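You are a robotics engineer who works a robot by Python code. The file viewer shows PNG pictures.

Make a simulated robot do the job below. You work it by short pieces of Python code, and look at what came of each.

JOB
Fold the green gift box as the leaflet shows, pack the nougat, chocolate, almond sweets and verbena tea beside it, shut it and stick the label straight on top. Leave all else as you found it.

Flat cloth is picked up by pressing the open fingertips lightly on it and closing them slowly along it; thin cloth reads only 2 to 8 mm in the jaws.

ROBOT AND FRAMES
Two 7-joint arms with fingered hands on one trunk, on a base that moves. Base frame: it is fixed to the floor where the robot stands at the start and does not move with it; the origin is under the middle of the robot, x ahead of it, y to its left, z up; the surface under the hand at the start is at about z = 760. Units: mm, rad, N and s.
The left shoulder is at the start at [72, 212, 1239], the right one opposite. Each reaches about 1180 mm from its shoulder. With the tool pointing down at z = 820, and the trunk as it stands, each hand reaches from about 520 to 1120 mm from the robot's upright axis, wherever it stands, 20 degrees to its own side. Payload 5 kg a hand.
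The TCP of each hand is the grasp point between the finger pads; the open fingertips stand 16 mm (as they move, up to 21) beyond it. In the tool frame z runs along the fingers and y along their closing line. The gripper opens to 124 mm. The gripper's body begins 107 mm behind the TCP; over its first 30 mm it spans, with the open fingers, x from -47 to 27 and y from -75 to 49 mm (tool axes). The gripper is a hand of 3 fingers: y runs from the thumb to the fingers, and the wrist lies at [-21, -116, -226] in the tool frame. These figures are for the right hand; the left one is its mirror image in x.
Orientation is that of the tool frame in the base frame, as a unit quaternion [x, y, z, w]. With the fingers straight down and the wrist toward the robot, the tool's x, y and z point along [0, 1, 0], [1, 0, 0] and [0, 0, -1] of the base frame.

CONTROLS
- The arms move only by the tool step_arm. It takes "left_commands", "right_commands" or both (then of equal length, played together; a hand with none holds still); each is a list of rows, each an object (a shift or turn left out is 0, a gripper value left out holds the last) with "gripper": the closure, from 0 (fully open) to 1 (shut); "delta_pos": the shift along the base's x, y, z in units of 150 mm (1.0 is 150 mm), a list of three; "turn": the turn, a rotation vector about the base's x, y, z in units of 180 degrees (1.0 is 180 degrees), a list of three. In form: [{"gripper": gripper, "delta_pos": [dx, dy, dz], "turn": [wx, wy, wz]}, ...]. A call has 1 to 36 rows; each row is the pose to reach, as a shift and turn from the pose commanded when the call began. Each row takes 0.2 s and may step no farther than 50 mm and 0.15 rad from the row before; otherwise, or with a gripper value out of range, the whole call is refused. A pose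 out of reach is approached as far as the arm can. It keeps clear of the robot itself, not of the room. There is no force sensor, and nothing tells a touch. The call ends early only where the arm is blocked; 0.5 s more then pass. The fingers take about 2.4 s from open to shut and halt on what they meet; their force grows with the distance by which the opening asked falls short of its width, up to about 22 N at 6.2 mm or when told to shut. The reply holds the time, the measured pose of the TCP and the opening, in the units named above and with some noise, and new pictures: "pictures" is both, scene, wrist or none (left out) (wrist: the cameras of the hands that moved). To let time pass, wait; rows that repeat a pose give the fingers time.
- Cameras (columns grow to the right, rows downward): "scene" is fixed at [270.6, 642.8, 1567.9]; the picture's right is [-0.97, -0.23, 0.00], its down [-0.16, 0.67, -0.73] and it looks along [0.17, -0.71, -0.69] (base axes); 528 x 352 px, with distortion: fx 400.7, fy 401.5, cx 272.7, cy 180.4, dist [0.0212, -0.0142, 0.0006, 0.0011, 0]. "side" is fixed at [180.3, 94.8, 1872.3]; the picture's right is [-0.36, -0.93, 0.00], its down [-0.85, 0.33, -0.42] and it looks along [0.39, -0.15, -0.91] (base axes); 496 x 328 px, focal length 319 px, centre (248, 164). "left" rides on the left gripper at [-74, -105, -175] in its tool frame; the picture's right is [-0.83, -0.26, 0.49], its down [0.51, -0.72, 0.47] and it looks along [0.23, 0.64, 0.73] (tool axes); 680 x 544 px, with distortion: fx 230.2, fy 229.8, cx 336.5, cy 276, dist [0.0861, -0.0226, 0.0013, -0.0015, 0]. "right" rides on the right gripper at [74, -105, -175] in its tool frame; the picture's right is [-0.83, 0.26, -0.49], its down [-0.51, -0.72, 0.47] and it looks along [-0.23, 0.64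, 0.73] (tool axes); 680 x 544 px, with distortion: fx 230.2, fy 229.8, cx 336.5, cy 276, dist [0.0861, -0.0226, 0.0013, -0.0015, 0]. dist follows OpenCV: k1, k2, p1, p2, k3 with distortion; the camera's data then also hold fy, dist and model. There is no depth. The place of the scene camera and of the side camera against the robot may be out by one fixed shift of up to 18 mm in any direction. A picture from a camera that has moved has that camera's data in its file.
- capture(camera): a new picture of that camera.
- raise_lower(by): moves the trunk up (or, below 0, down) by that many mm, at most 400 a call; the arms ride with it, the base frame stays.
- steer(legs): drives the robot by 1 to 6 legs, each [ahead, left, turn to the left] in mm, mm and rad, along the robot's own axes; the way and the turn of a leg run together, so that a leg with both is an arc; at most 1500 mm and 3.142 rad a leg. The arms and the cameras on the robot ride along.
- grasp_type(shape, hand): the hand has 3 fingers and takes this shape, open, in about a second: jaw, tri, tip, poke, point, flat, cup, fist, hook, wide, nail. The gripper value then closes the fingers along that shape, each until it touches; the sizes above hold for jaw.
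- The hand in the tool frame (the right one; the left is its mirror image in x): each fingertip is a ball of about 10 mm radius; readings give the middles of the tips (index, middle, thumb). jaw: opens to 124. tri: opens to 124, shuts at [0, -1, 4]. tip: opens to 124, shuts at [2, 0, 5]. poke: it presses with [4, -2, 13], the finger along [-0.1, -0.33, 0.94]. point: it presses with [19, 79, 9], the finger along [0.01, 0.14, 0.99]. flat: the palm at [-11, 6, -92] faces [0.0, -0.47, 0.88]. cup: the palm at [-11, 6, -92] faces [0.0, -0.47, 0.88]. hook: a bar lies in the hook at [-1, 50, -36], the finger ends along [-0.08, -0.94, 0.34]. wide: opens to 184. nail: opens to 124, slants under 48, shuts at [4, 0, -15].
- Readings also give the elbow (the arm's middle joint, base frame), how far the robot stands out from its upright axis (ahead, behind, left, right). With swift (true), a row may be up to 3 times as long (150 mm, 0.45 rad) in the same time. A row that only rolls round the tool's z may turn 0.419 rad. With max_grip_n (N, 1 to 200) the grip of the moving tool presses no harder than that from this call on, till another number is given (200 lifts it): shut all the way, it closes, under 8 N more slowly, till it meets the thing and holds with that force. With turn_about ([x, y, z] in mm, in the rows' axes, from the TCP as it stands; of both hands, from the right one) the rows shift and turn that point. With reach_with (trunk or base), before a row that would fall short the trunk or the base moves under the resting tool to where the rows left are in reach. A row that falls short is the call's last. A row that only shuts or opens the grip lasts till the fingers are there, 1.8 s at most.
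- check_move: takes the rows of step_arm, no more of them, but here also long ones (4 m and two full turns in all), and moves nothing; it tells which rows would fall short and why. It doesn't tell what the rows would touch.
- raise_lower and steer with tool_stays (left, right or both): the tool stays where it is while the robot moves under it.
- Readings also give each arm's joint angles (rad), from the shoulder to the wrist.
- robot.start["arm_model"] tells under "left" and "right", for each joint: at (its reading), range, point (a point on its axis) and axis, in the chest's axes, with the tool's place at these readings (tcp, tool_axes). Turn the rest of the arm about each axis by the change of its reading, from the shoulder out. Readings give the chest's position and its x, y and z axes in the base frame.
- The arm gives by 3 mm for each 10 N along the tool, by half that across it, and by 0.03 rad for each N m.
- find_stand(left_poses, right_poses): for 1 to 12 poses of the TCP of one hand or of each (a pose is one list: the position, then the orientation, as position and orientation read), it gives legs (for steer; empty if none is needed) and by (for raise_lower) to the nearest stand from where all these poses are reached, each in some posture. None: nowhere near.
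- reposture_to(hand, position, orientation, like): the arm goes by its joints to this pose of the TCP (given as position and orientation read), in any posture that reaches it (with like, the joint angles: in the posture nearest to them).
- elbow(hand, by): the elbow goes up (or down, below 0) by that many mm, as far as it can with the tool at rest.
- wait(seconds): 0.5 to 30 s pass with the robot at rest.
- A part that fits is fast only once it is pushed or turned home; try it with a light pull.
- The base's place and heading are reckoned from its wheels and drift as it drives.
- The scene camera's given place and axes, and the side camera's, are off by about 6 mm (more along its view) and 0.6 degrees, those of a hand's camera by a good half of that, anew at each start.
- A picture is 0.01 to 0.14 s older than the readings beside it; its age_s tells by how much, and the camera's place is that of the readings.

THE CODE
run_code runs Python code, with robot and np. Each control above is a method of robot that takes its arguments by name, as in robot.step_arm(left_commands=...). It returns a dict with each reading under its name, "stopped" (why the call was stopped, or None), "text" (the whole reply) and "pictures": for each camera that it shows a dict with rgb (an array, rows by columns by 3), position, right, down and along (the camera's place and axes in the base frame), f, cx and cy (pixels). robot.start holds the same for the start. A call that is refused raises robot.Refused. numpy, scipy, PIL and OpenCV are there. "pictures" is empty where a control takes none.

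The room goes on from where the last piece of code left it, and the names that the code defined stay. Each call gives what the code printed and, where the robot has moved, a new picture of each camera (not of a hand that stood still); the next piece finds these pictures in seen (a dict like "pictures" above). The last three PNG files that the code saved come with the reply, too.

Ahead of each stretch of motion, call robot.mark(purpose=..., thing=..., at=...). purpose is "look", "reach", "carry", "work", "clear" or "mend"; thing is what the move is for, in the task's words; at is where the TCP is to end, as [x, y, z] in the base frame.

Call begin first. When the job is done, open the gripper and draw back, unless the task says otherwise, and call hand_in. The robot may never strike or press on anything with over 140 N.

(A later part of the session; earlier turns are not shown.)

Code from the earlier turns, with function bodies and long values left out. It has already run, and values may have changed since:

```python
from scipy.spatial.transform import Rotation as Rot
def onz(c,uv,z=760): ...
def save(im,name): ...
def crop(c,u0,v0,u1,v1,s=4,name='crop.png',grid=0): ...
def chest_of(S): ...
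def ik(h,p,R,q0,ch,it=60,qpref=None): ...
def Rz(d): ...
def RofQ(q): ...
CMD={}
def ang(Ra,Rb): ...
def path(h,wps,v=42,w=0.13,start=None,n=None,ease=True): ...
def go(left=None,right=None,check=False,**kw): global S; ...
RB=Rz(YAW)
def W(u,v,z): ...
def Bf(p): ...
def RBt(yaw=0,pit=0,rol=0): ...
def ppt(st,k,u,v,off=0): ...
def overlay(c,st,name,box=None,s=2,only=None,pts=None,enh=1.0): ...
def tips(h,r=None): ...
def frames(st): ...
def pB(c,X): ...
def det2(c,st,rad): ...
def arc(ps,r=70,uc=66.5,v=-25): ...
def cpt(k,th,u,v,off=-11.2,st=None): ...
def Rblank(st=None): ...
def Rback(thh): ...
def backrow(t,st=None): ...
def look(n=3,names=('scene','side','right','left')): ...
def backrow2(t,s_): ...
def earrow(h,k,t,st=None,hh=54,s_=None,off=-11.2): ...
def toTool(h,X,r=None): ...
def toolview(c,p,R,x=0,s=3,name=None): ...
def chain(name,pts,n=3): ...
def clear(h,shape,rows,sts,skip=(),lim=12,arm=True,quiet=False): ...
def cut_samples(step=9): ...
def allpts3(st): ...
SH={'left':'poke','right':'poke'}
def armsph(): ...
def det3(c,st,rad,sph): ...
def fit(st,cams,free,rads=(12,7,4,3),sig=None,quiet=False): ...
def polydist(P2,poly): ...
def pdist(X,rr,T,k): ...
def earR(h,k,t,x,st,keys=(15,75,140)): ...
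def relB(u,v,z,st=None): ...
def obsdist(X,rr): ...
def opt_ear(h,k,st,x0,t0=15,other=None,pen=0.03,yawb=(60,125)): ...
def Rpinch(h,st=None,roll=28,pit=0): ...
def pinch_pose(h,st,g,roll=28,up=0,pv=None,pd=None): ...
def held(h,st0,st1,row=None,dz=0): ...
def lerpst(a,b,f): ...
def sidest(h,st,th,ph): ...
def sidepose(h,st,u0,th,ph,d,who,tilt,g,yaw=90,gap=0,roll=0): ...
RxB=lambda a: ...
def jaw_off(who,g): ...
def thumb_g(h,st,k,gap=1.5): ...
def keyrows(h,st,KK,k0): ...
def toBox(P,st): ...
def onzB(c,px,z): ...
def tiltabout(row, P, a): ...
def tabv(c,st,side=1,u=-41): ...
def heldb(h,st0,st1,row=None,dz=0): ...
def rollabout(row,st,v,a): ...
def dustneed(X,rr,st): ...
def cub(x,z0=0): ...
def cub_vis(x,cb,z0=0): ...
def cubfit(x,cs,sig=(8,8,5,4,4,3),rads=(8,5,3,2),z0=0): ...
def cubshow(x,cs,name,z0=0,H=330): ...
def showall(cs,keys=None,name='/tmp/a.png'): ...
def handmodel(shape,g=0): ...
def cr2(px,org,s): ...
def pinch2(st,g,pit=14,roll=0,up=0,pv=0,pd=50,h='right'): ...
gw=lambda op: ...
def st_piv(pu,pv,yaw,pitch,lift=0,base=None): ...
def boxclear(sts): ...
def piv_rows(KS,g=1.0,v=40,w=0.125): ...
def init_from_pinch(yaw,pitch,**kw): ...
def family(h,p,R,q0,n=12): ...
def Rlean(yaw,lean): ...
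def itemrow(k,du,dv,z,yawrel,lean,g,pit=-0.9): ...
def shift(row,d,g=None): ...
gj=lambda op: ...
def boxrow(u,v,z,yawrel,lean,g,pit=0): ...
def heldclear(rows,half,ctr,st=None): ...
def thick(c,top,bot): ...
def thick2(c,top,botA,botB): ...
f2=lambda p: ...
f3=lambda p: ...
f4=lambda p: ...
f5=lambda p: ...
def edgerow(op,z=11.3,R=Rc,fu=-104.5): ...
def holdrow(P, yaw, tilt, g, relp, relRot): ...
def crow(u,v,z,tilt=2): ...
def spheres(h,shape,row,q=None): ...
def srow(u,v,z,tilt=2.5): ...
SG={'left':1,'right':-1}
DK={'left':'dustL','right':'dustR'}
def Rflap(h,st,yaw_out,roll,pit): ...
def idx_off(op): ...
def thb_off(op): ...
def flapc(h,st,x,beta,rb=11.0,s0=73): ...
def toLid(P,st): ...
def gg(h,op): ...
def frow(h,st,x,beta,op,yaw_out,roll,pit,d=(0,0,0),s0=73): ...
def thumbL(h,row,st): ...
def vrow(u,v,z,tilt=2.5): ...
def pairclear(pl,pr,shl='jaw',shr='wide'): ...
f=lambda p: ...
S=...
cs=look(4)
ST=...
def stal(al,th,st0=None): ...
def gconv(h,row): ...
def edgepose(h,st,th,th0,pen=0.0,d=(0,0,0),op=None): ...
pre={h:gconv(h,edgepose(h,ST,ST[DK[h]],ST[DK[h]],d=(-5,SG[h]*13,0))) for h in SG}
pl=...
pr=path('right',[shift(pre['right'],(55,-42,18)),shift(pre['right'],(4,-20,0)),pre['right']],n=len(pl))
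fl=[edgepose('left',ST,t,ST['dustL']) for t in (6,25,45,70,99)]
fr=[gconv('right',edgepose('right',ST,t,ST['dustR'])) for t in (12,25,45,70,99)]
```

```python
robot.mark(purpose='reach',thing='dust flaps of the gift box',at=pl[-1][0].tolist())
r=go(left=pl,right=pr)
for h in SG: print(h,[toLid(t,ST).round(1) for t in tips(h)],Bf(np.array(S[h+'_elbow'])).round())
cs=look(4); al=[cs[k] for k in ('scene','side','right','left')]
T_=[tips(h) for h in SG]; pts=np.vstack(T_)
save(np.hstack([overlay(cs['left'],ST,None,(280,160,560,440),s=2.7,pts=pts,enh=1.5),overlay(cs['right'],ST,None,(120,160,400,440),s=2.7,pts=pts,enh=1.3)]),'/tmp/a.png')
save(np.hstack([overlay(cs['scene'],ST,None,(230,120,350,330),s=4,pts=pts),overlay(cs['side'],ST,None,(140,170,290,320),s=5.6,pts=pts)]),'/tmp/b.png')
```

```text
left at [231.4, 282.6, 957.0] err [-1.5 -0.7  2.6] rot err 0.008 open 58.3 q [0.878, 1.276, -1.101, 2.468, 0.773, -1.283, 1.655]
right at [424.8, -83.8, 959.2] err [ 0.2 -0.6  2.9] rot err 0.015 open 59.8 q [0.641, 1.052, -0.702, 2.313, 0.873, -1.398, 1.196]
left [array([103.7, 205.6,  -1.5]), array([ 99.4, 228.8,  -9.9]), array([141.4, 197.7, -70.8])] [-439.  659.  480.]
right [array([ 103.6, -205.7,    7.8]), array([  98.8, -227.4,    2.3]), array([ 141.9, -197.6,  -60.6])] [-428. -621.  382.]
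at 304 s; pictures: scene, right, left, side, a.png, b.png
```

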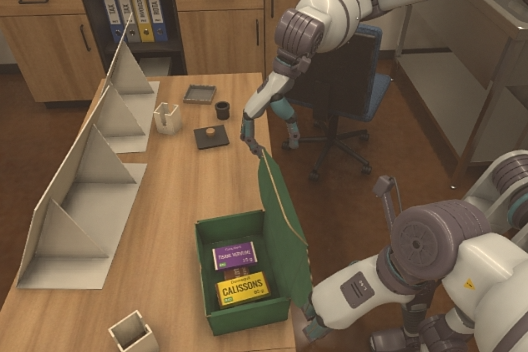

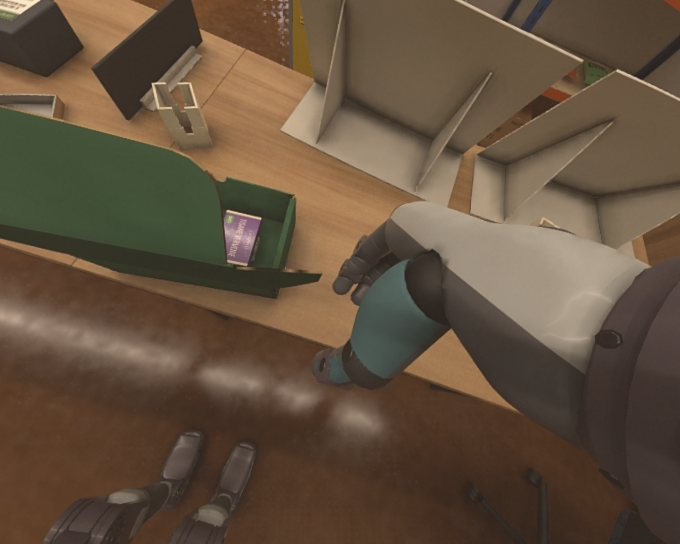

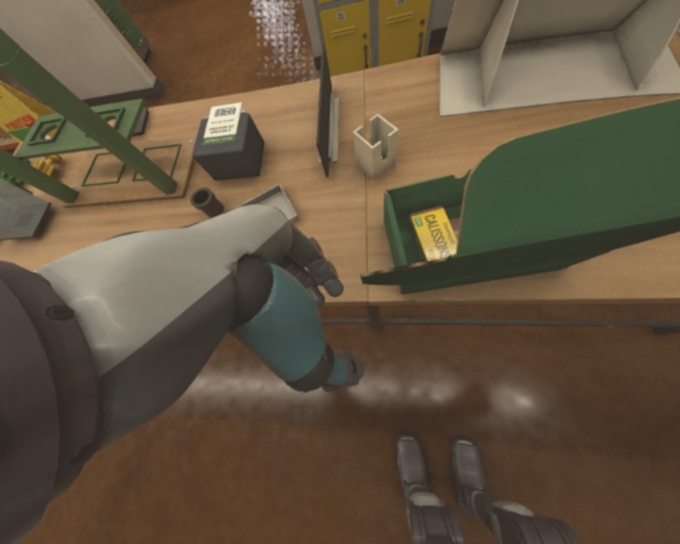

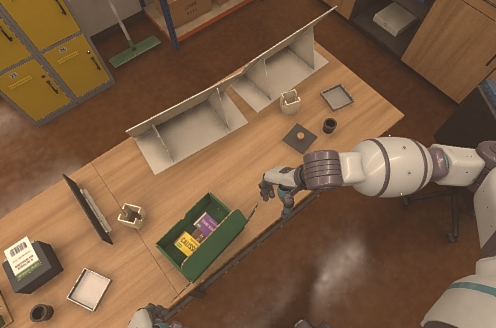

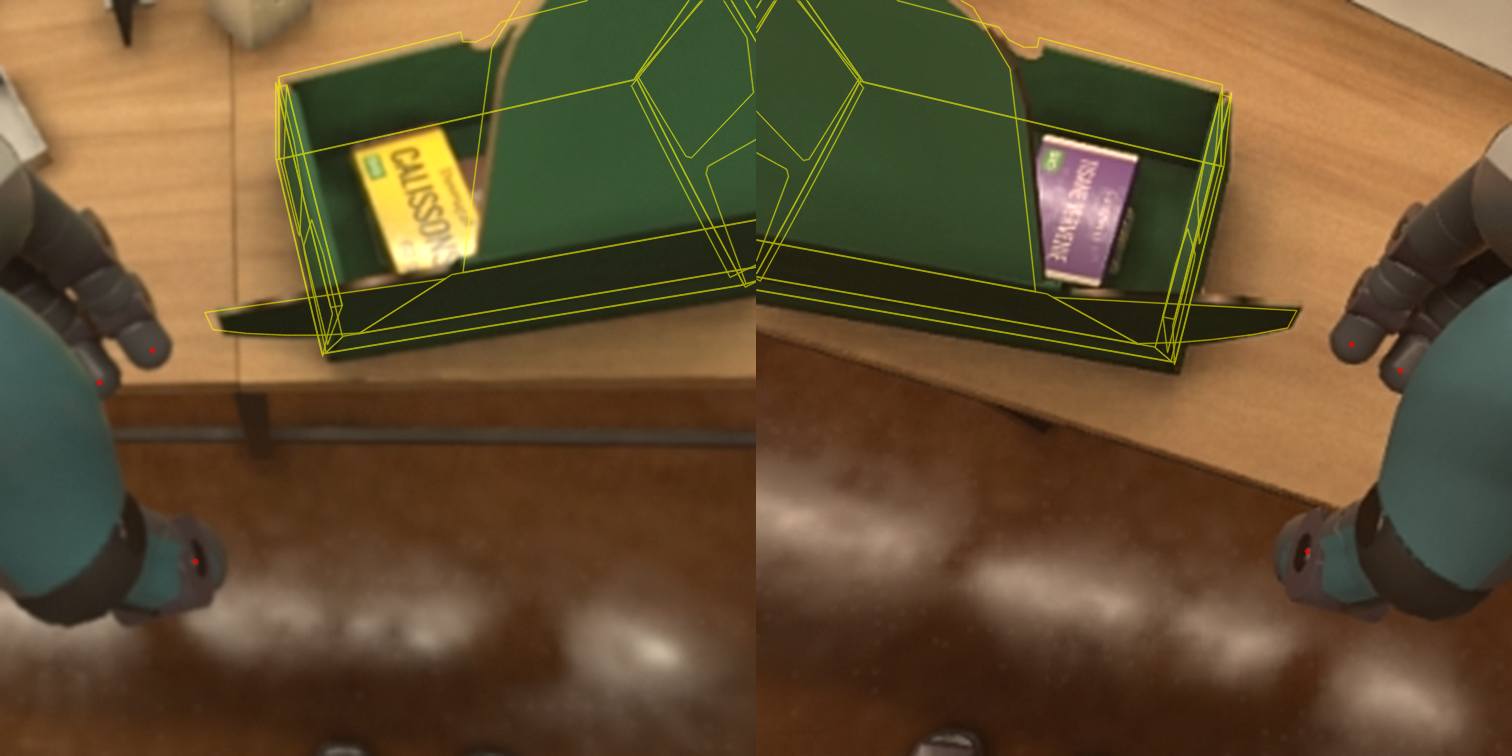

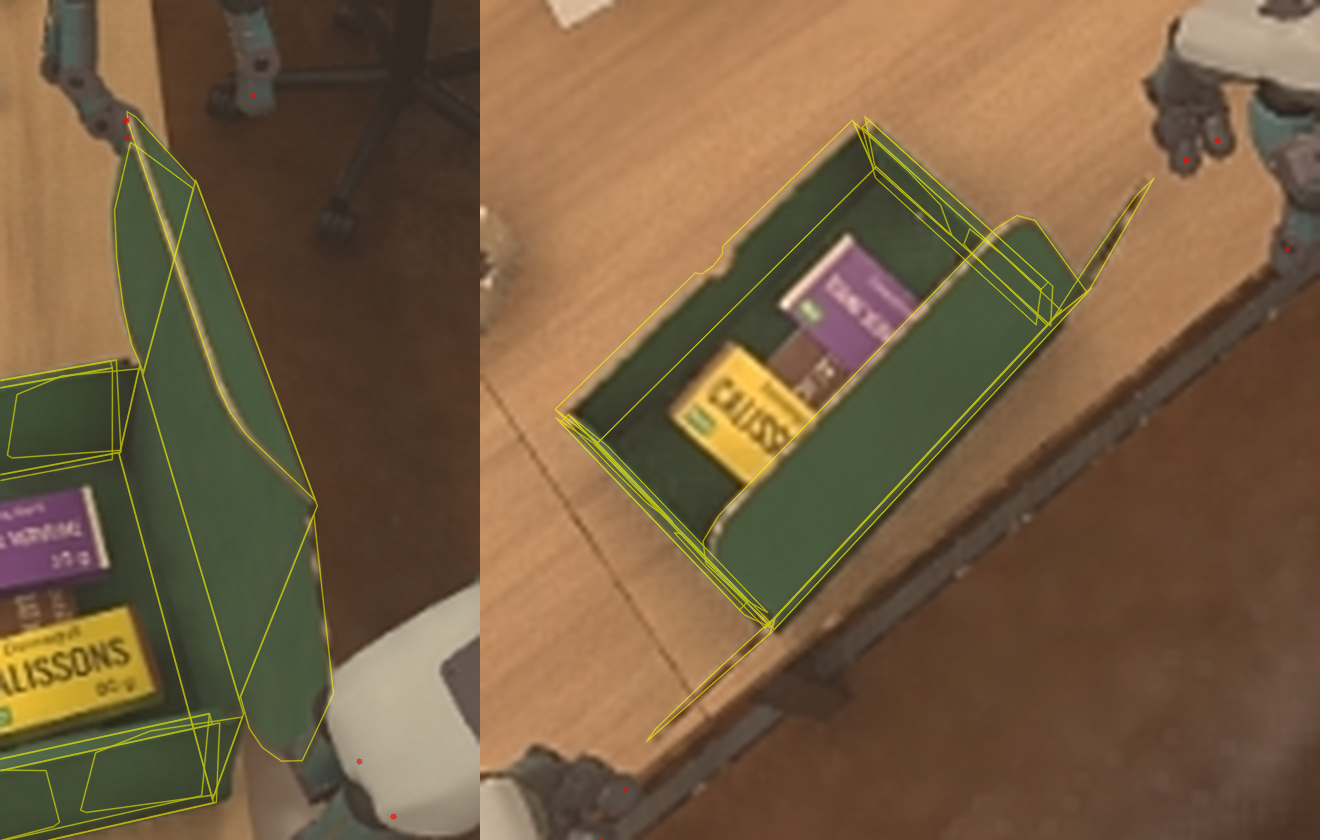

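```python
DOFF={'left':np.array([-1,-3.5,-2.5]),'right':np.array([-0.5,0,-2.8])}
ST0=dict(ST)
def erows(h,seq): return [gconv(h,edgepose(h,ST0,max(t,ST0[DK[h]]),ST0[DK[h]],pen,DOFF[h]+np.array([du,0,0]),op=op)) for t,pen,du,op in seq]
seqL=[(0,-7,-2.6,58),(0,-2,-0.7,58),(0,1.2,0.7,58),(10,2.5,0.7,58),(15,2.5,0.5,58),(21,2.2,0,58),(27,1.8,0,63),(34,1.4,0,63),(41,1,0,63),(48,0.8,0,68)]
seqR=[(0,-7,-2.6,58),(0,-2,-0.7,58),(0,1.2,0.7,58),(14,2.3,0.7,58),(18,2.3,0.5,58),(23,2,0,58),(28,1.7,0,63),(34,1.4,0,63),(41,1,0,63),(48,0.8,0,68)]
fl=erows('left',seqL); fr=erows('right',seqR)
print([round(ang(a[1],b[1]),3) for a,b in zip(fl,fl[1:])])
robot.mark(purpose='work',thing='dust flaps of the gift box',at=fl[-1][0].tolist())
r=go(left=fl,right=fr)
for h in SG: print(h,[toLid(t,ST0).round(1) for t in tips(h)])
cs=look(3); al=[cs[k] for k in ('scene','side','right','left')]
st=dict(ST0,dustL=48,dustR=48); pts=np.vstack([tips(h) for h in SG])
save(np.hstack([overlay(cs['left'],st,None,(280,160,560,440),s=2.7,pts=pts,enh=1.5),overlay(cs['right'],st,None,(120,160,400,440),s=2.7,pts=pts,enh=1.3)]),'/tmp/a.png')
save(np.hstack([overlay(cs['scene'],st,None,(200,120,350,330),s=4,pts=pts),overlay(cs['side'],st,None,(140,170,290,320),s=5.6,pts=pts)]),'/tmp/b.png')
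```

```text
[np.float64(0.0), np.float64(0.0), np.float64(0.025), np.float64(0.028), np.float64(0.034), np.float64(0.034), np.float64(0.039), np.float64(0.039), np.float64(0.039)]
left at [292.4, 258.5, 959.6] err [ 0.4 -1.   3.7] rot err 0.006 open 66.7 q [0.864, 1.115, -1.129, 2.468, 0.468, -1.415, 1.871]
right at [438.4, -30.8, 961.0] err [ 0.4 -1.5  4.5] rot err 0.007 open 68.7 q [0.614, 0.946, -0.737, 2.347, 0.592, -1.389, 1.386]
left [array([102.5, 163.8,  48.8]), array([ 96.8, 184.9,  39.3]), array([128.8, 143.3, -32. ])]
right [array([ 102.6, -170.5,   52.9]), array([  97. , -191.6,   42.5]), array([ 131.7, -149.3,  -31.4])]
at 306 s; pictures: scene, right, left, side, a.png, b.png
```

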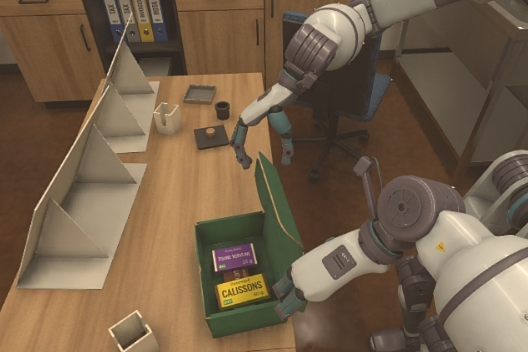

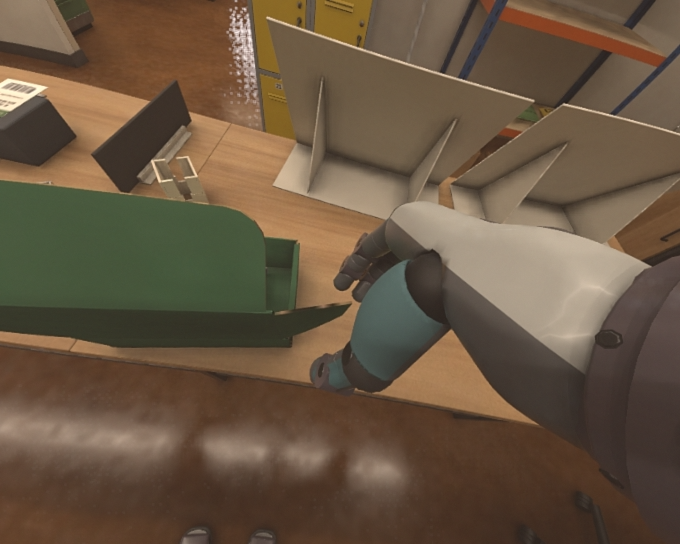

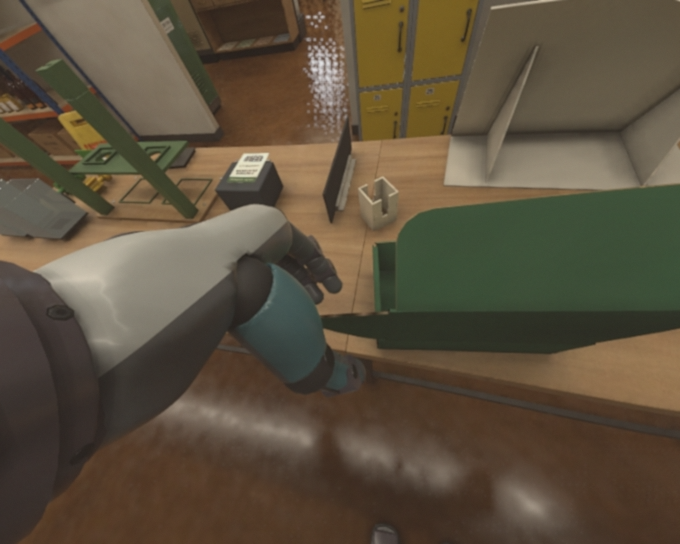

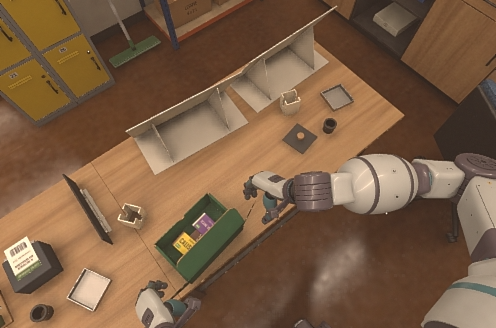

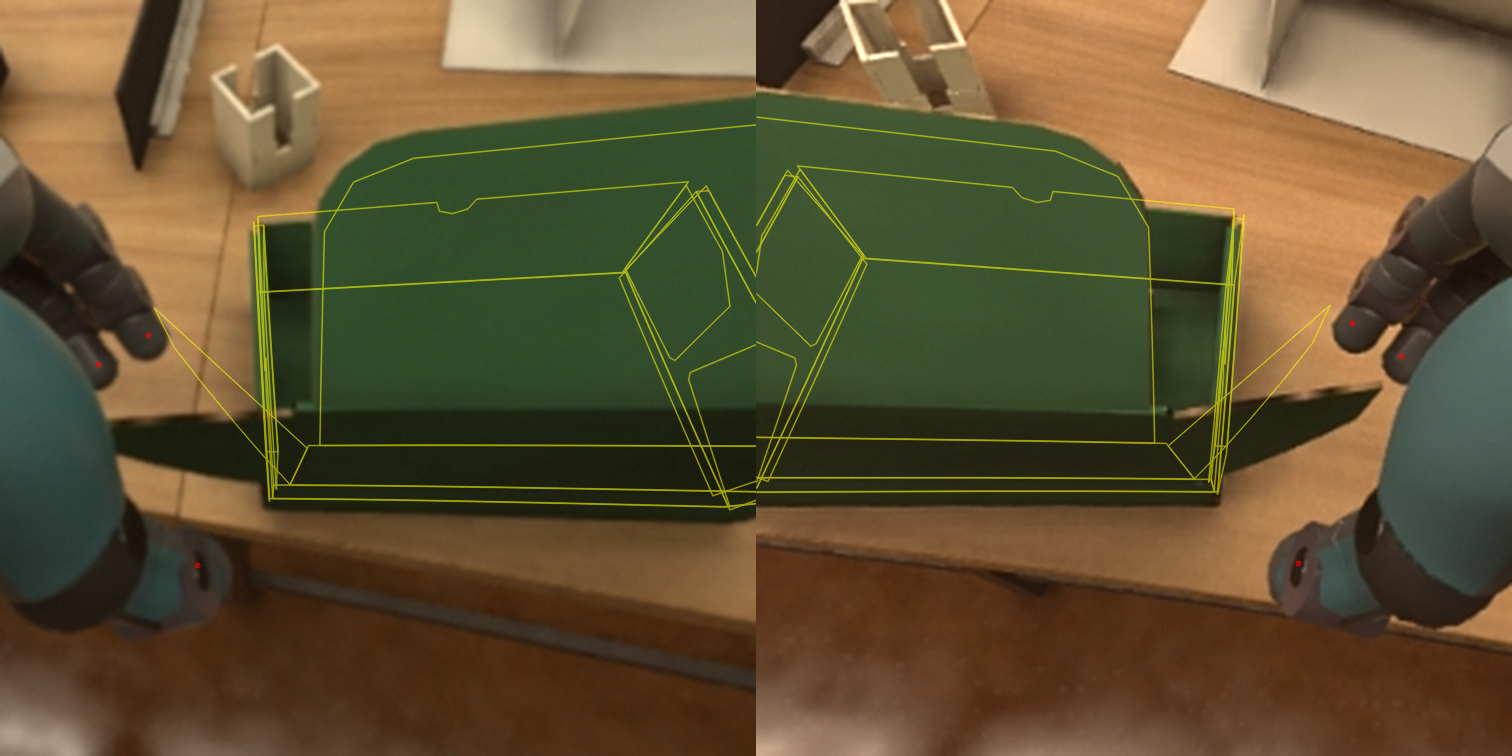

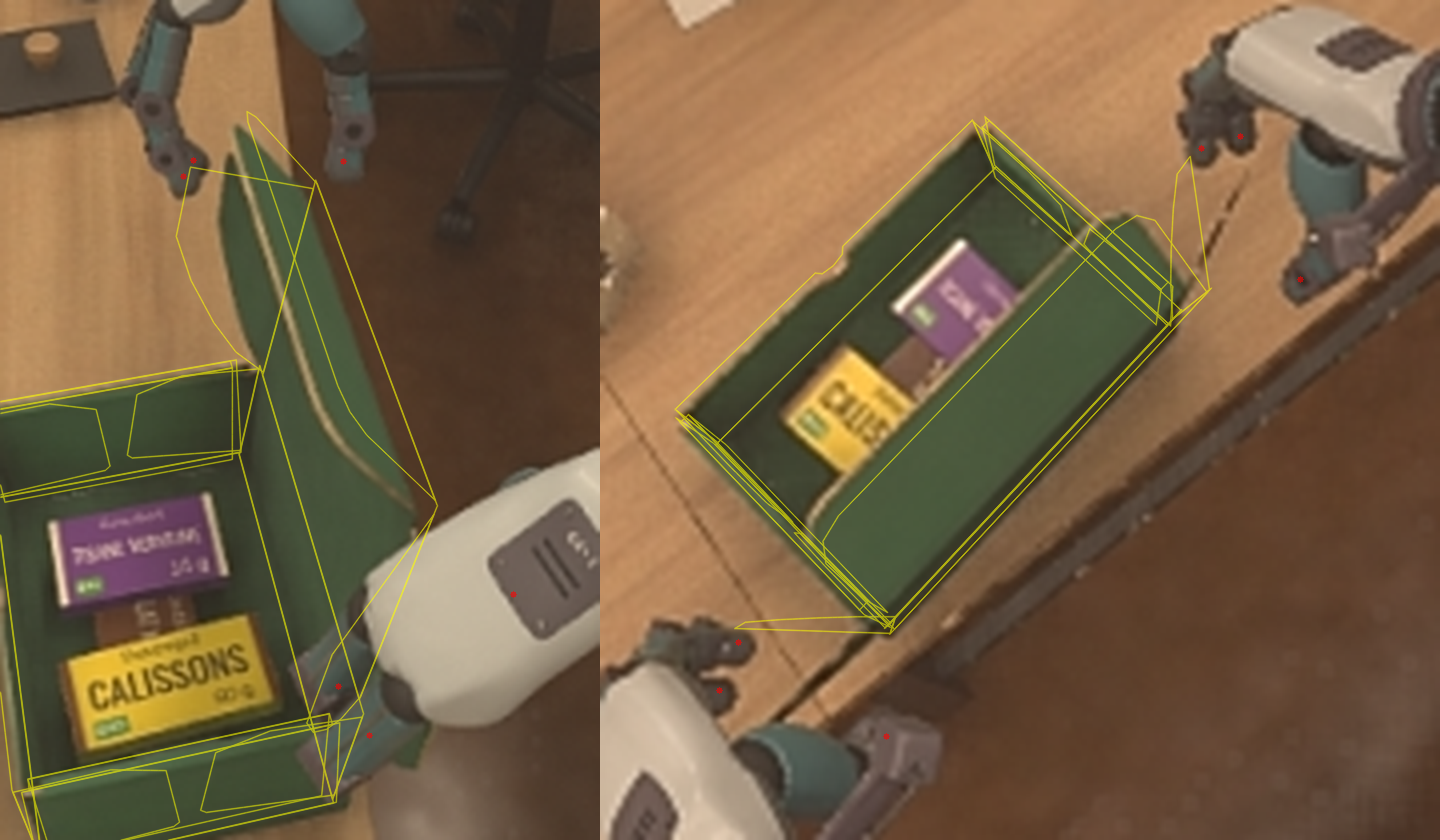

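```python
st=dict(ST0,lid=ST0['lid']+5,v=ST0['v']+2)
st=fit(st,al,['lid','v'],rads=(10,6,4))
ST=fit(st,al,['u','v','yaw','front','back','tuck','dustL','dustR','lid'],rads=(6,4,3,2),sig=dict(u=2,back=1.5,tuck=2,dustL=6,dustR=6,lid=3,front=2))
save(np.hstack([overlay(cs['left'],ST,None,(280,160,560,440),s=2.7,pts=pts,enh=1.5),overlay(cs['right'],ST,None,(120,160,400,440),s=2.7,pts=pts,enh=1.3)]),'/tmp/a.png')
save(np.hstack([overlay(cs['scene'],ST,None,(200,120,350,330),s=4,pts=pts),overlay(cs['side'],ST,None,(140,170,290,320),s=5.6,pts=pts)]),'/tmp/b.png')
for h in SG: clear(h,'jaw',[[np.array(S[h+'_position']),RofQ(S[h+'_orientation']),gj(S[h+'_opening'])]],ST,lim=20)
```

```text
[169, 119, 26, 32] rms 0.89 {'lid': '1.4(0.1)', 'v': '26.4(0.2)'}
[186, 127, 25, 28] rms 0.82 {'u': '19.1(0.6)', 'v': '27.1(0.2)', 'yaw': '6.2(0.1)', 'front': '91.3(0.5)', 'back': '76.5(0.6)', 'tuck': '42.4(0.5)', 'dustL': '3.0(2.8)', 'dustR': '15.0(0.9)', 'lid': '4.8(0.8)'}
left [(16.7, 0, 'mtip', 'dustL'), (18.3, 0, 'middle', 'dustL')]
right [(13.0, 0, 'mtip', 'dustR'), (16.1, 0, 'middle', 'dustR'), (17.0, 0, 'itip', 'dustR')]
at 306 s; pictures: a.png, b.png
```

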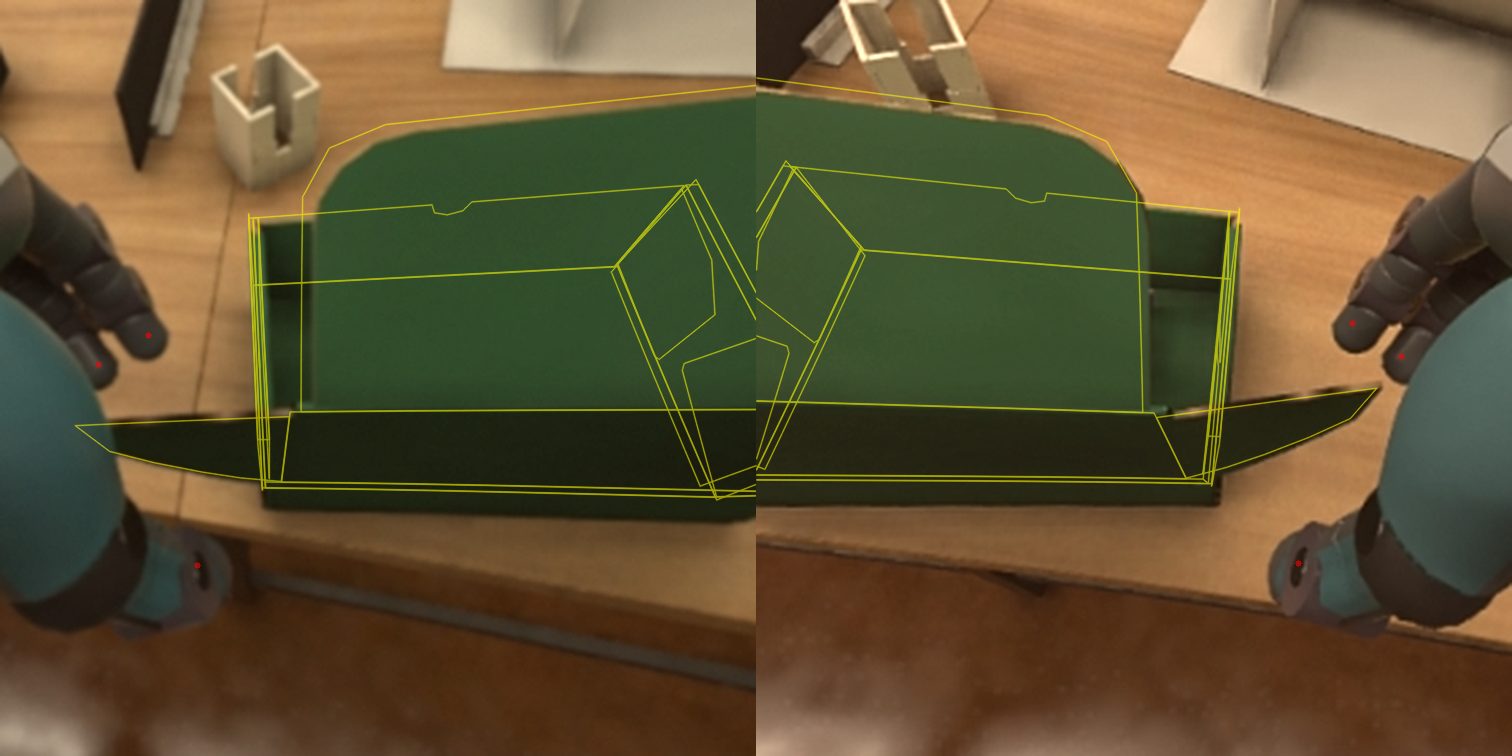

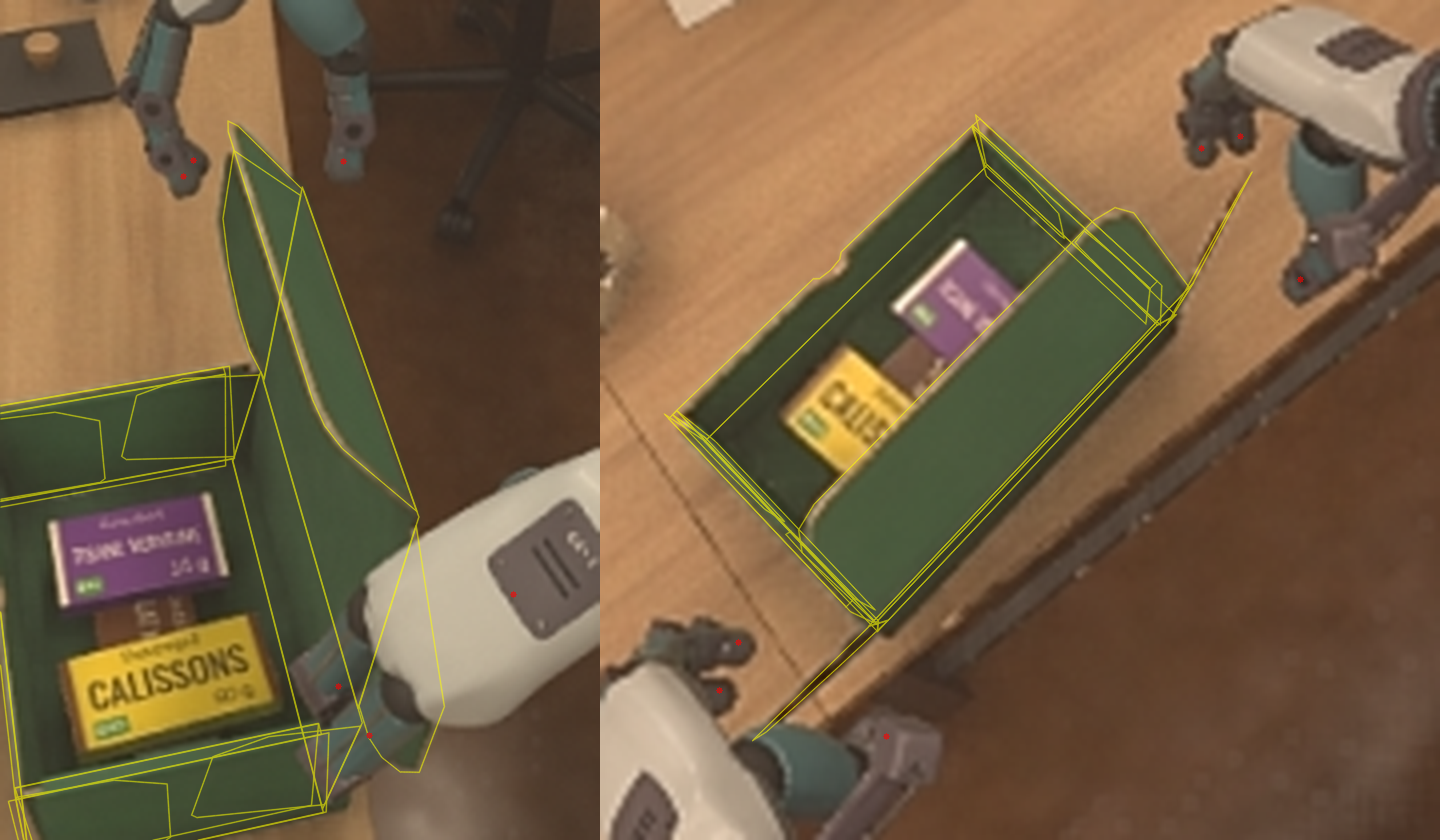

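```python
ST=fit(dict(ST,u=10.5,back=81,lid=1.5,front=86),al,['u','v','yaw','back','tuck','dustL','dustR','lid'],rads=(4,3,2),sig=dict(u=0.3,back=1.5,tuck=2,dustL=4,dustR=4,lid=3,front=2))
save(np.hstack([overlay(cs['left'],ST,None,(280,160,560,440),s=2.7,pts=pts,enh=1.5),overlay(cs['right'],ST,None,(120,160,400,440),s=2.7,pts=pts,enh=1.3)]),'/tmp/a.png')
def pinchrow(h,st,op,tilt=28,lead=0,s_=46,x=104,d=(0,0,0),dn=0):
    sg=SG[h]; k=DK[h]; Rk,tk=frames(st)[k]
    up=Rk@np.array([-1.,0,0]); rad=Rk@np.array([0,sg,0.]); nin=Rk@np.array([0,0,1.])
    z=-(np.cos(np.radians(tilt))*up+np.sin(np.radians(tilt))*rad); y=nin; R=np.c_[np.cross(y,z),y,z]
    R=Rot.from_rotvec(-sg*np.radians(lead)*up).as_matrix()@R
    P=ppt(st,k,-158.5-x,sg*(110+s_),dn)+Rz(st['yaw'])@np.array(d,float)
    return [W(*P),RB@R,gj(op) if op>0 else 1.0]
ch=chest_of(S)
def stal(al,th,st0=None):
    st0=st0 or ST; bk=np.clip((al-10)/25,0,1)*(87-st0['back'])
    return dict(st0,dustL=th if np.isscalar(th) else th[0],dustR=th if np.isscalar(th) else th[1],back=st0['back']+bk,lid=st0['lid']+al-bk)
print('alpha0',ST['back']+ST['lid']-90)
for h in ('left','right'):
    q=np.array(S[h+'_joint angles'])
    for th,al_,lead in ((ST[DK[h]],0,0),(30,0,8),(55,0,8),(80,0,3),(98,0,0),(98,15,0),(98,30,0),(98,42,0),(98,50,0)):
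        st=stal(al_,th); row=pinchrow(h,st,2,lead=lead)
        q,ep,er,pts_=ik(h,row[0],row[1],q,ch,it=30)
        S_=dict(S); S[h+'_joint angles']=q; b_=clear(h,'jaw',[row],st,lim=22,quiet=True,skip=[('*',DK[h])]); S.update(S_)
        print(h,round(th),al_,'q',q.round(2),round(ep),'el',Bf(pts_[3]).round(),'wr',Bf(pts_[5]).round(),{'%s-%s'%k:v[0] for k,v in b_.items()})
```

```text
[173, 149, 27, 26] rms 0.81 {'u': '10.7(0.2)', 'v': '26.1(0.2)', 'yaw': '6.2(0.1)', 'back': '82.3(0.4)', 'tuck': '42.4(0.5)', 'dustL': '1.9(2.4)', 'dustR': '15.4(0.9)', 'lid': '-0.8(0.7)'}
alpha0 -8.536613276183758
left 2 0 q [ 0.7  1.3 -1.1  2.4  0.1 -0.8  1.7] 0 el [-469.  659.  459.] wr [-258.  283.  356.] {}
left 30 0 q [ 1.1  1.3 -1.4  2.2  1.2 -0.5  0.5] 0 el [-417.  656.  501.] wr [-146.  330.  373.] {}
left 55 0 q [ 1.2  1.1 -1.3  2.   1.8 -0.8 -0.3] 0 el [-360.  627.  475.] wr [-57. 317. 386.] {}
left 80 0 q [ 1.2  1.  -1.2  1.9  1.8 -1.1 -0.6] 0 el [-307.  585.  441.] wr [  6. 275. 395.] {'palm-tuck': 19.1, 'index-tuck': 15.8}
left 98 0 q [ 1.2  0.9 -1.2  1.8  1.9 -1.3 -0.7] 0 el [-268.  548.  426.] wr [ 41. 231. 400.] {'palm-tuck': 11.8, 'index-tuck': 7.7}
left 98 15 q [ 1.2  0.7 -1.2  1.5  2.  -1.5 -0.8] 0 el [-234.  502.  404.] wr [119. 240. 353.] {'palm-tuck': 11.8, 'index-tuck': 7.7}
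left 98 30 q [ 1.2  0.6 -1.2  1.2  2.1 -1.7 -0.8] 0 el [-201.  443.  382.] wr [185. 247. 288.] {'palm-tuck': 11.8, 'index-tuck': 7.7}
left 98 42 q [ 1.2  0.4 -1.2  0.8  2.2 -1.9 -0.8] 0 el [-177.  380.  366.] wr [223. 251. 225.] {'palm-tuck': 11.8, 'index-tuck': 7.7}
left 98 50 q [ 1.3  0.3 -1.5  0.6  2.4 -2.  -0.9] 0 el [-150.  326.  378.] wr [240. 253. 180.] {'palm-tuck': 11.8, 'index-tuck': 7.7}
right 15 0 q [ 0.6  1.1 -0.8  2.2  0.9 -0.7  0.7] 0 el [-443. -631.  393.] wr [-152. -299.  362.] {}
right 30 0 q [ 0.8  1.1 -1.   2.   1.5 -0.8  0. ] 0 el [-388. -618.  406.] wr [ -77. -305.  373.] {}
right 55 0 q [ 1.   0.9 -1.   1.9  1.7 -1.1 -0.4] 0 el [-321. -570.  385.] wr [   7. -272.  387.] {}
right 80 0 q [ 1.1  0.8 -1.1  1.7  1.8 -1.3 -0.7] 0 el [-261. -523.  386.] wr [  60. -218.  395.] {'palm-tuck': 19.1, 'index-tuck': 15.8}
right 98 0 q [ 1.2  0.7 -1.2  1.7  1.8 -1.4 -0.8] 0 el [-219. -491.  405.] wr [  84. -168.  400.] {'palm-tuck': 11.8, 'index-tuck': 7.7}
right 98 15 q [ 1.3  0.6 -1.3  1.3  2.  -1.6 -0.9] 0 el [-179. -436.  408.] wr [ 162. -160.  353.] {'palm-tuck': 11.8, 'index-tuck': 7.7}
right 98 30 q [ 1.3  0.4 -1.4  1.   2.1 -1.8 -0.9] 0 el [-147. -358.  400.] wr [ 229. -152.  288.] {'palm-tuck': 11.8, 'index-tuck': 7.7}
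right 98 42 q [ 1.4  0.2 -1.8  0.5  2.5 -2.  -1.1] 0 el [-118. -257.  418.] wr [ 266. -148.  225.] {'palm-tuck': 11.8, 'index-tuck': 7.7, 'wrist-easel': 11.5}
right 98 50 q [ 1.4  0.1 -2.1  0.5  2.8 -2.  -1.1] 24 el [-110. -249.  435.] wr [ 265. -156.  219.] {'palm-tuck': 11.8, 'index-tuck': 7.7, 'wrist-easel': -4.8}
at 306 s; pictures: a.png
```

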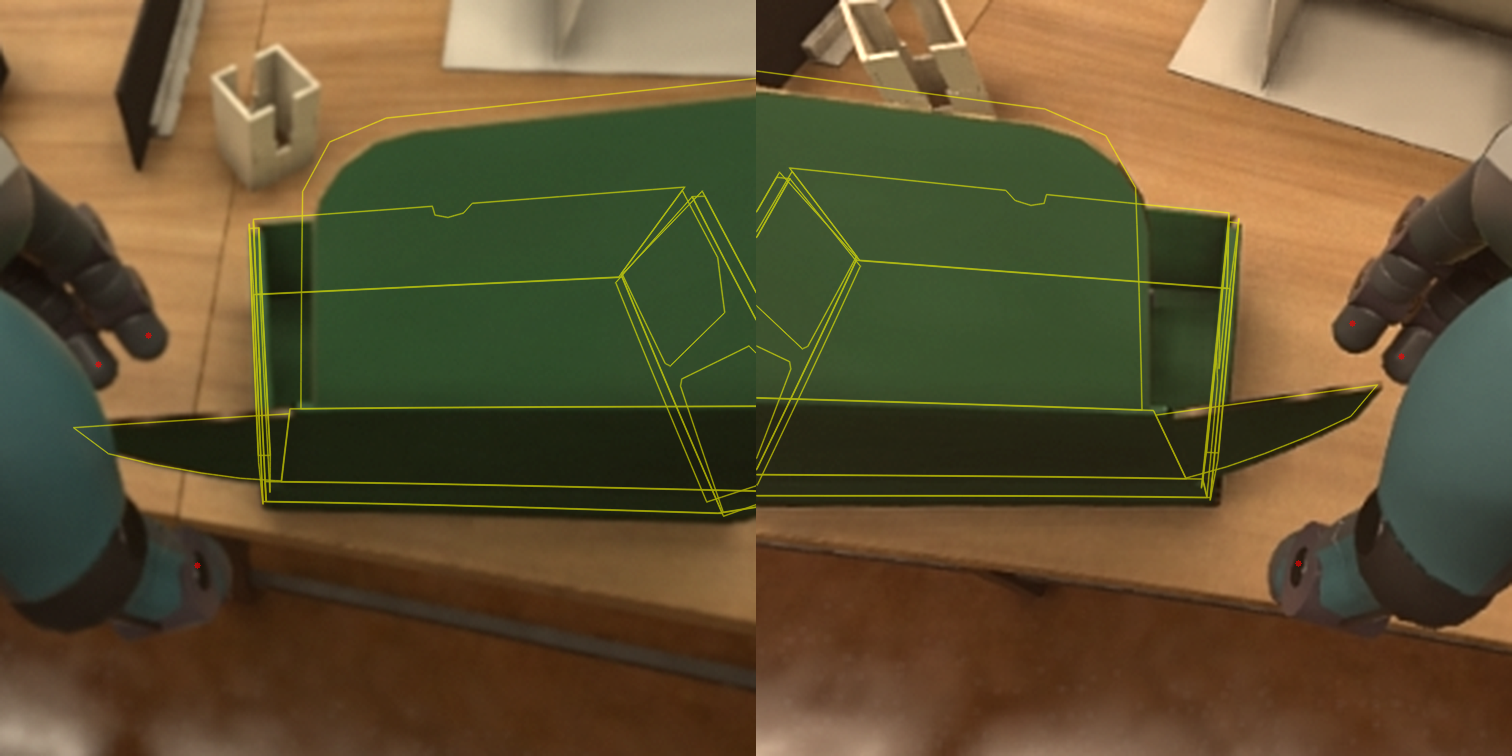

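```python
ST['dustL']=4.0; ST['v']=23.2; STP=dict(ST)
PD={'left':np.array([0,0,-3.3]),'right':np.array([0,0,-3.8])}
def prow(h,st,op,lead=0):
    r_=pinchrow(h,st,op,tilt=26,lead=lead,s_=50,x=104,d=PD[h])
    if SH[h]=='wide' and op>0: r_[2]=gw(op+4)
    return r_
pl=path('left',[prow('left',STP,44)],v=12,w=0.11); pr=path('right',[prow('right',STP,44)],v=12,w=0.11); n=max(len(pl),len(pr))
pl=path('left',[prow('left',STP,44)],n=n); pr=path('right',[prow('right',STP,44)],n=n); print(n)
bl=clear('left','jaw',pl,STP,lim=20); br=clear('right','wide',pr,STP,lim=20)
if min([d for d,i in list(bl.values())+list(br.values())]+[99])>5:
    robot.mark(purpose='reach',thing='dust flaps of the gift box',at=pl[-1][0].tolist())
    r=go(left=pl,right=pr)
    for h in SG: print(h,[toLid(t,STP).round(1) for t in tips(h)])
    cs=look(3); pts=np.vstack([tips(h) for h in SG])
    save(np.hstack([overlay(cs['left'],STP,None,(280,180,520,420),s=3,pts=pts,enh=1.5),overlay(cs['right'],STP,None,(160,180,400,420),s=3,pts=pts,enh=1.3)]),'/tmp/a.png')
```

```text
7
left [(16.4, 0, 'mtip', 'dustL'), (18.1, 0, 'middle', 'dustL')]
right [(10.4, 0, 'mtip', 'dustR'), (13.1, 0, 'middle', 'dustR'), (19.2, 0, 'itip', 'dustR')]
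left at [296.9, 262.6, 946.2] err [ 0.2 -1.   3.7] rot err 0.008 open 41.9 q [0.733, 1.283, -1.166, 2.421, 0.134, -0.812, 1.691]
right at [445.3, -19.5, 946.4] err [ 0.5 -1.4  3. ] rot err 0.004 open 48.3 q [0.588, 1.112, -0.803, 2.218, 0.873, -0.682, 0.721]
left [array([104.1, 147.9,  31.8]), array([ 94. , 169.3,  34.8]), array([101.8, 159.3, -26.4])]
right [array([ 102.5, -141.6,   42. ]), array([  92.1, -161.8,   48.2]), array([ 100. , -168.8,  -21. ])]
at 308 s; pictures: scene, right, left, side, a.png
```

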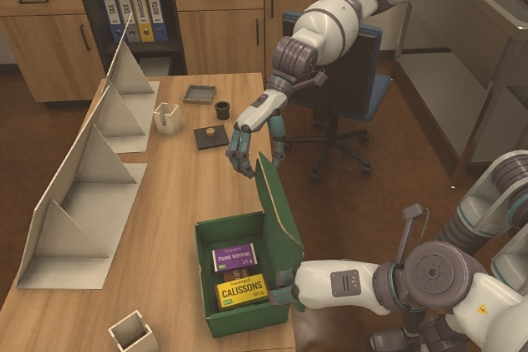

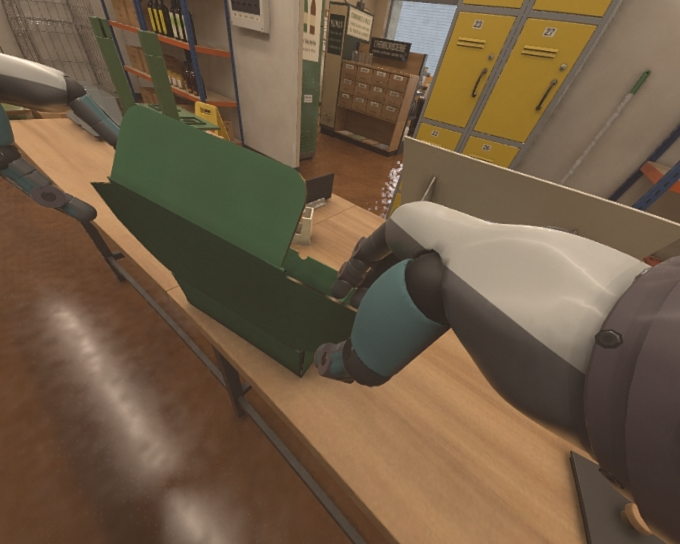

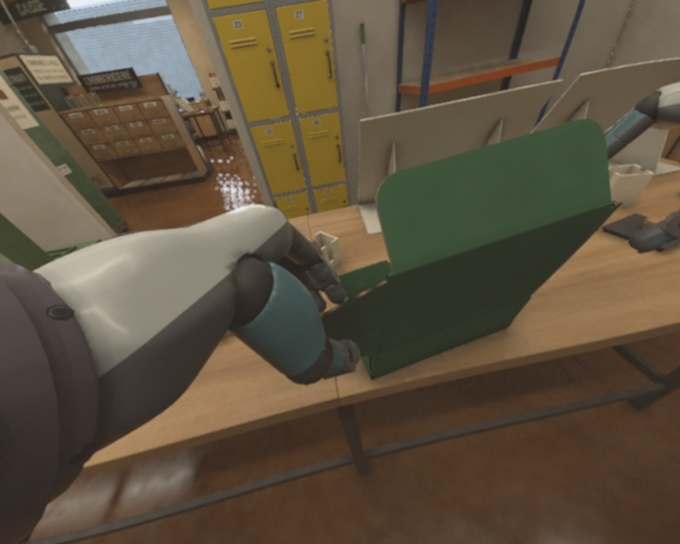

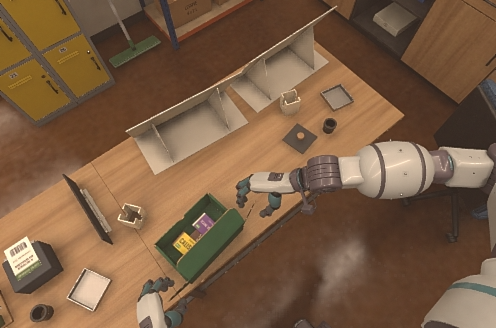

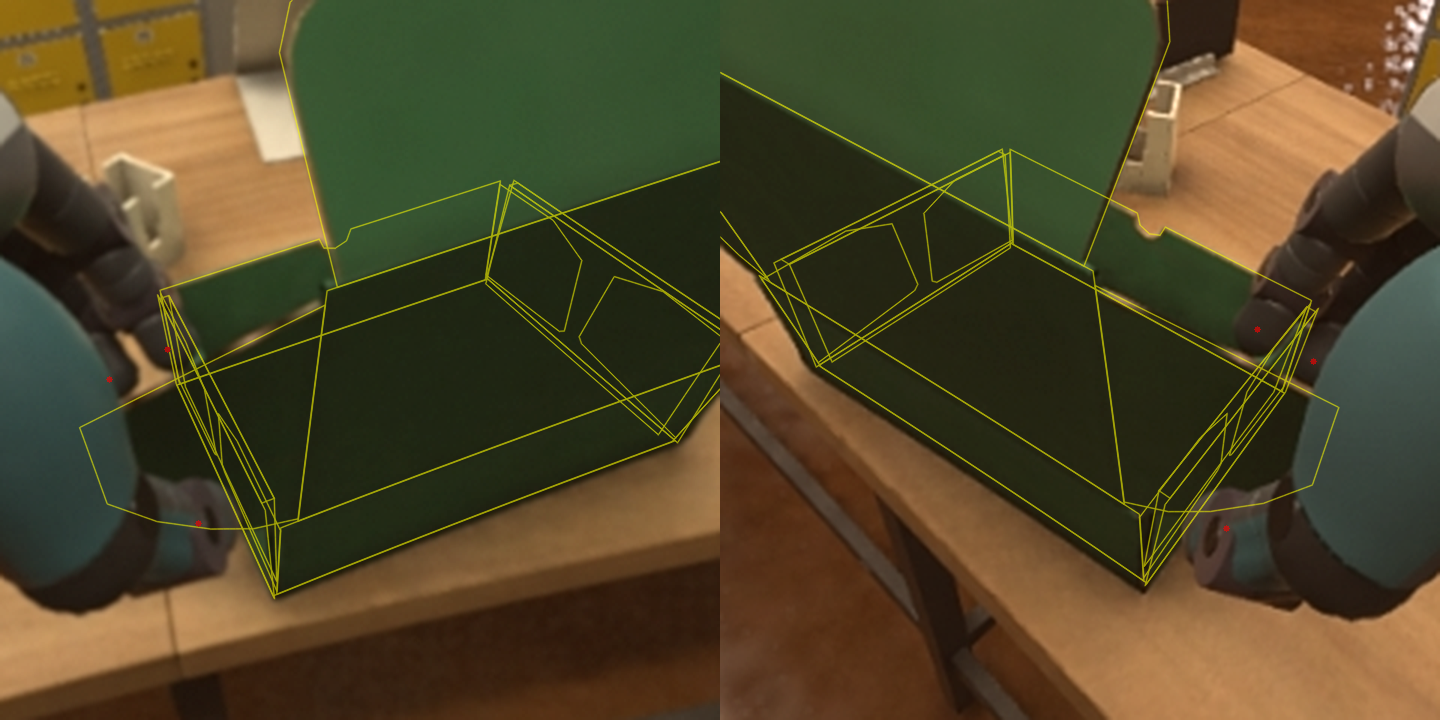

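```python
r=go(left=[prow('left',STP,0)],right=[prow('right',STP,0)],max_grip_n=200)
for h in SG: print(h,[toLid(t,STP).round(1) for t in tips(h)],S[h+'_fingertips'])
def thpair(f,end=98): return (STP['dustL']+(end-STP['dustL'])*f, STP['dustR']+(end-STP['dustR'])*f)
def leadf(th): return float(np.interp(th,[4,25,60,90],[0,8,8,0]))
if max(S['left_opening'],S['right_opening'])<8:
    fs=np.linspace(0,0.54,9)[1:]; sts=[stal(0,thpair(f),STP) for f in fs]
    fl=[prow('left',s,0,leadf(s['dustL'])) for s in sts]; fr=[prow('right',s,0,leadf(s['dustL'])) for s in sts]
    print(max(ang(a[1],b[1]) for a,b in zip([CMD['left']]+fl,fl)))
    clear('left','jaw',fl,sts,lim=20,skip=[('*','dustL')]); clear('right','wide',fr,sts,lim=20,skip=[('*','dustR')]); go(left=fl,right=fr,check=True)
```

```text
left at [297.2, 262.9, 946.0] err [ 0.5 -0.7  3.5] rot err 0.006 open 0.2 q [0.733, 1.281, -1.166, 2.421, 0.134, -0.817, 1.696]
right at [445.3, -19.6, 946.2] err [ 0.5 -1.5  2.8] rot err 0.004 open 0.0 q [0.588, 1.112, -0.801, 2.218, 0.873, -0.682, 0.723]
left [array([107.1, 141.5,   4.9]), array([ 94.4, 171.4,  12. ]), array([100.8, 157.3,  -9.8])] [[-16.9, 2.4, 4.9], [15.9, 7.5, 3.3], [-0.9, -13.3, 4.2]]
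right [array([ 102.5, -148.3,   15.1]), array([  91. , -169.3,   22.9]), array([  99.8, -162. ,    1.2])] [[9.3, 5.1, 5.1], [-15.8, 7.2, 5.7], [-0.5, -11.9, 3.3]]
0.15292824238724606
left []
right []
every row is in reach
left fingertips at the last pose, as now bent (base frame): [[329.0, 245.0, 953.0], [352.0, 266.0, 944.0], [327.0, 266.0, 948.0]]
right fingertips at the last pose, as now bent (base frame): [[451.0, 18.0, 949.0], [475.0, 22.0, 942.0], [461.0, 2.0, 947.0]]
at 310 s; pictures: scene, right, left, side
```

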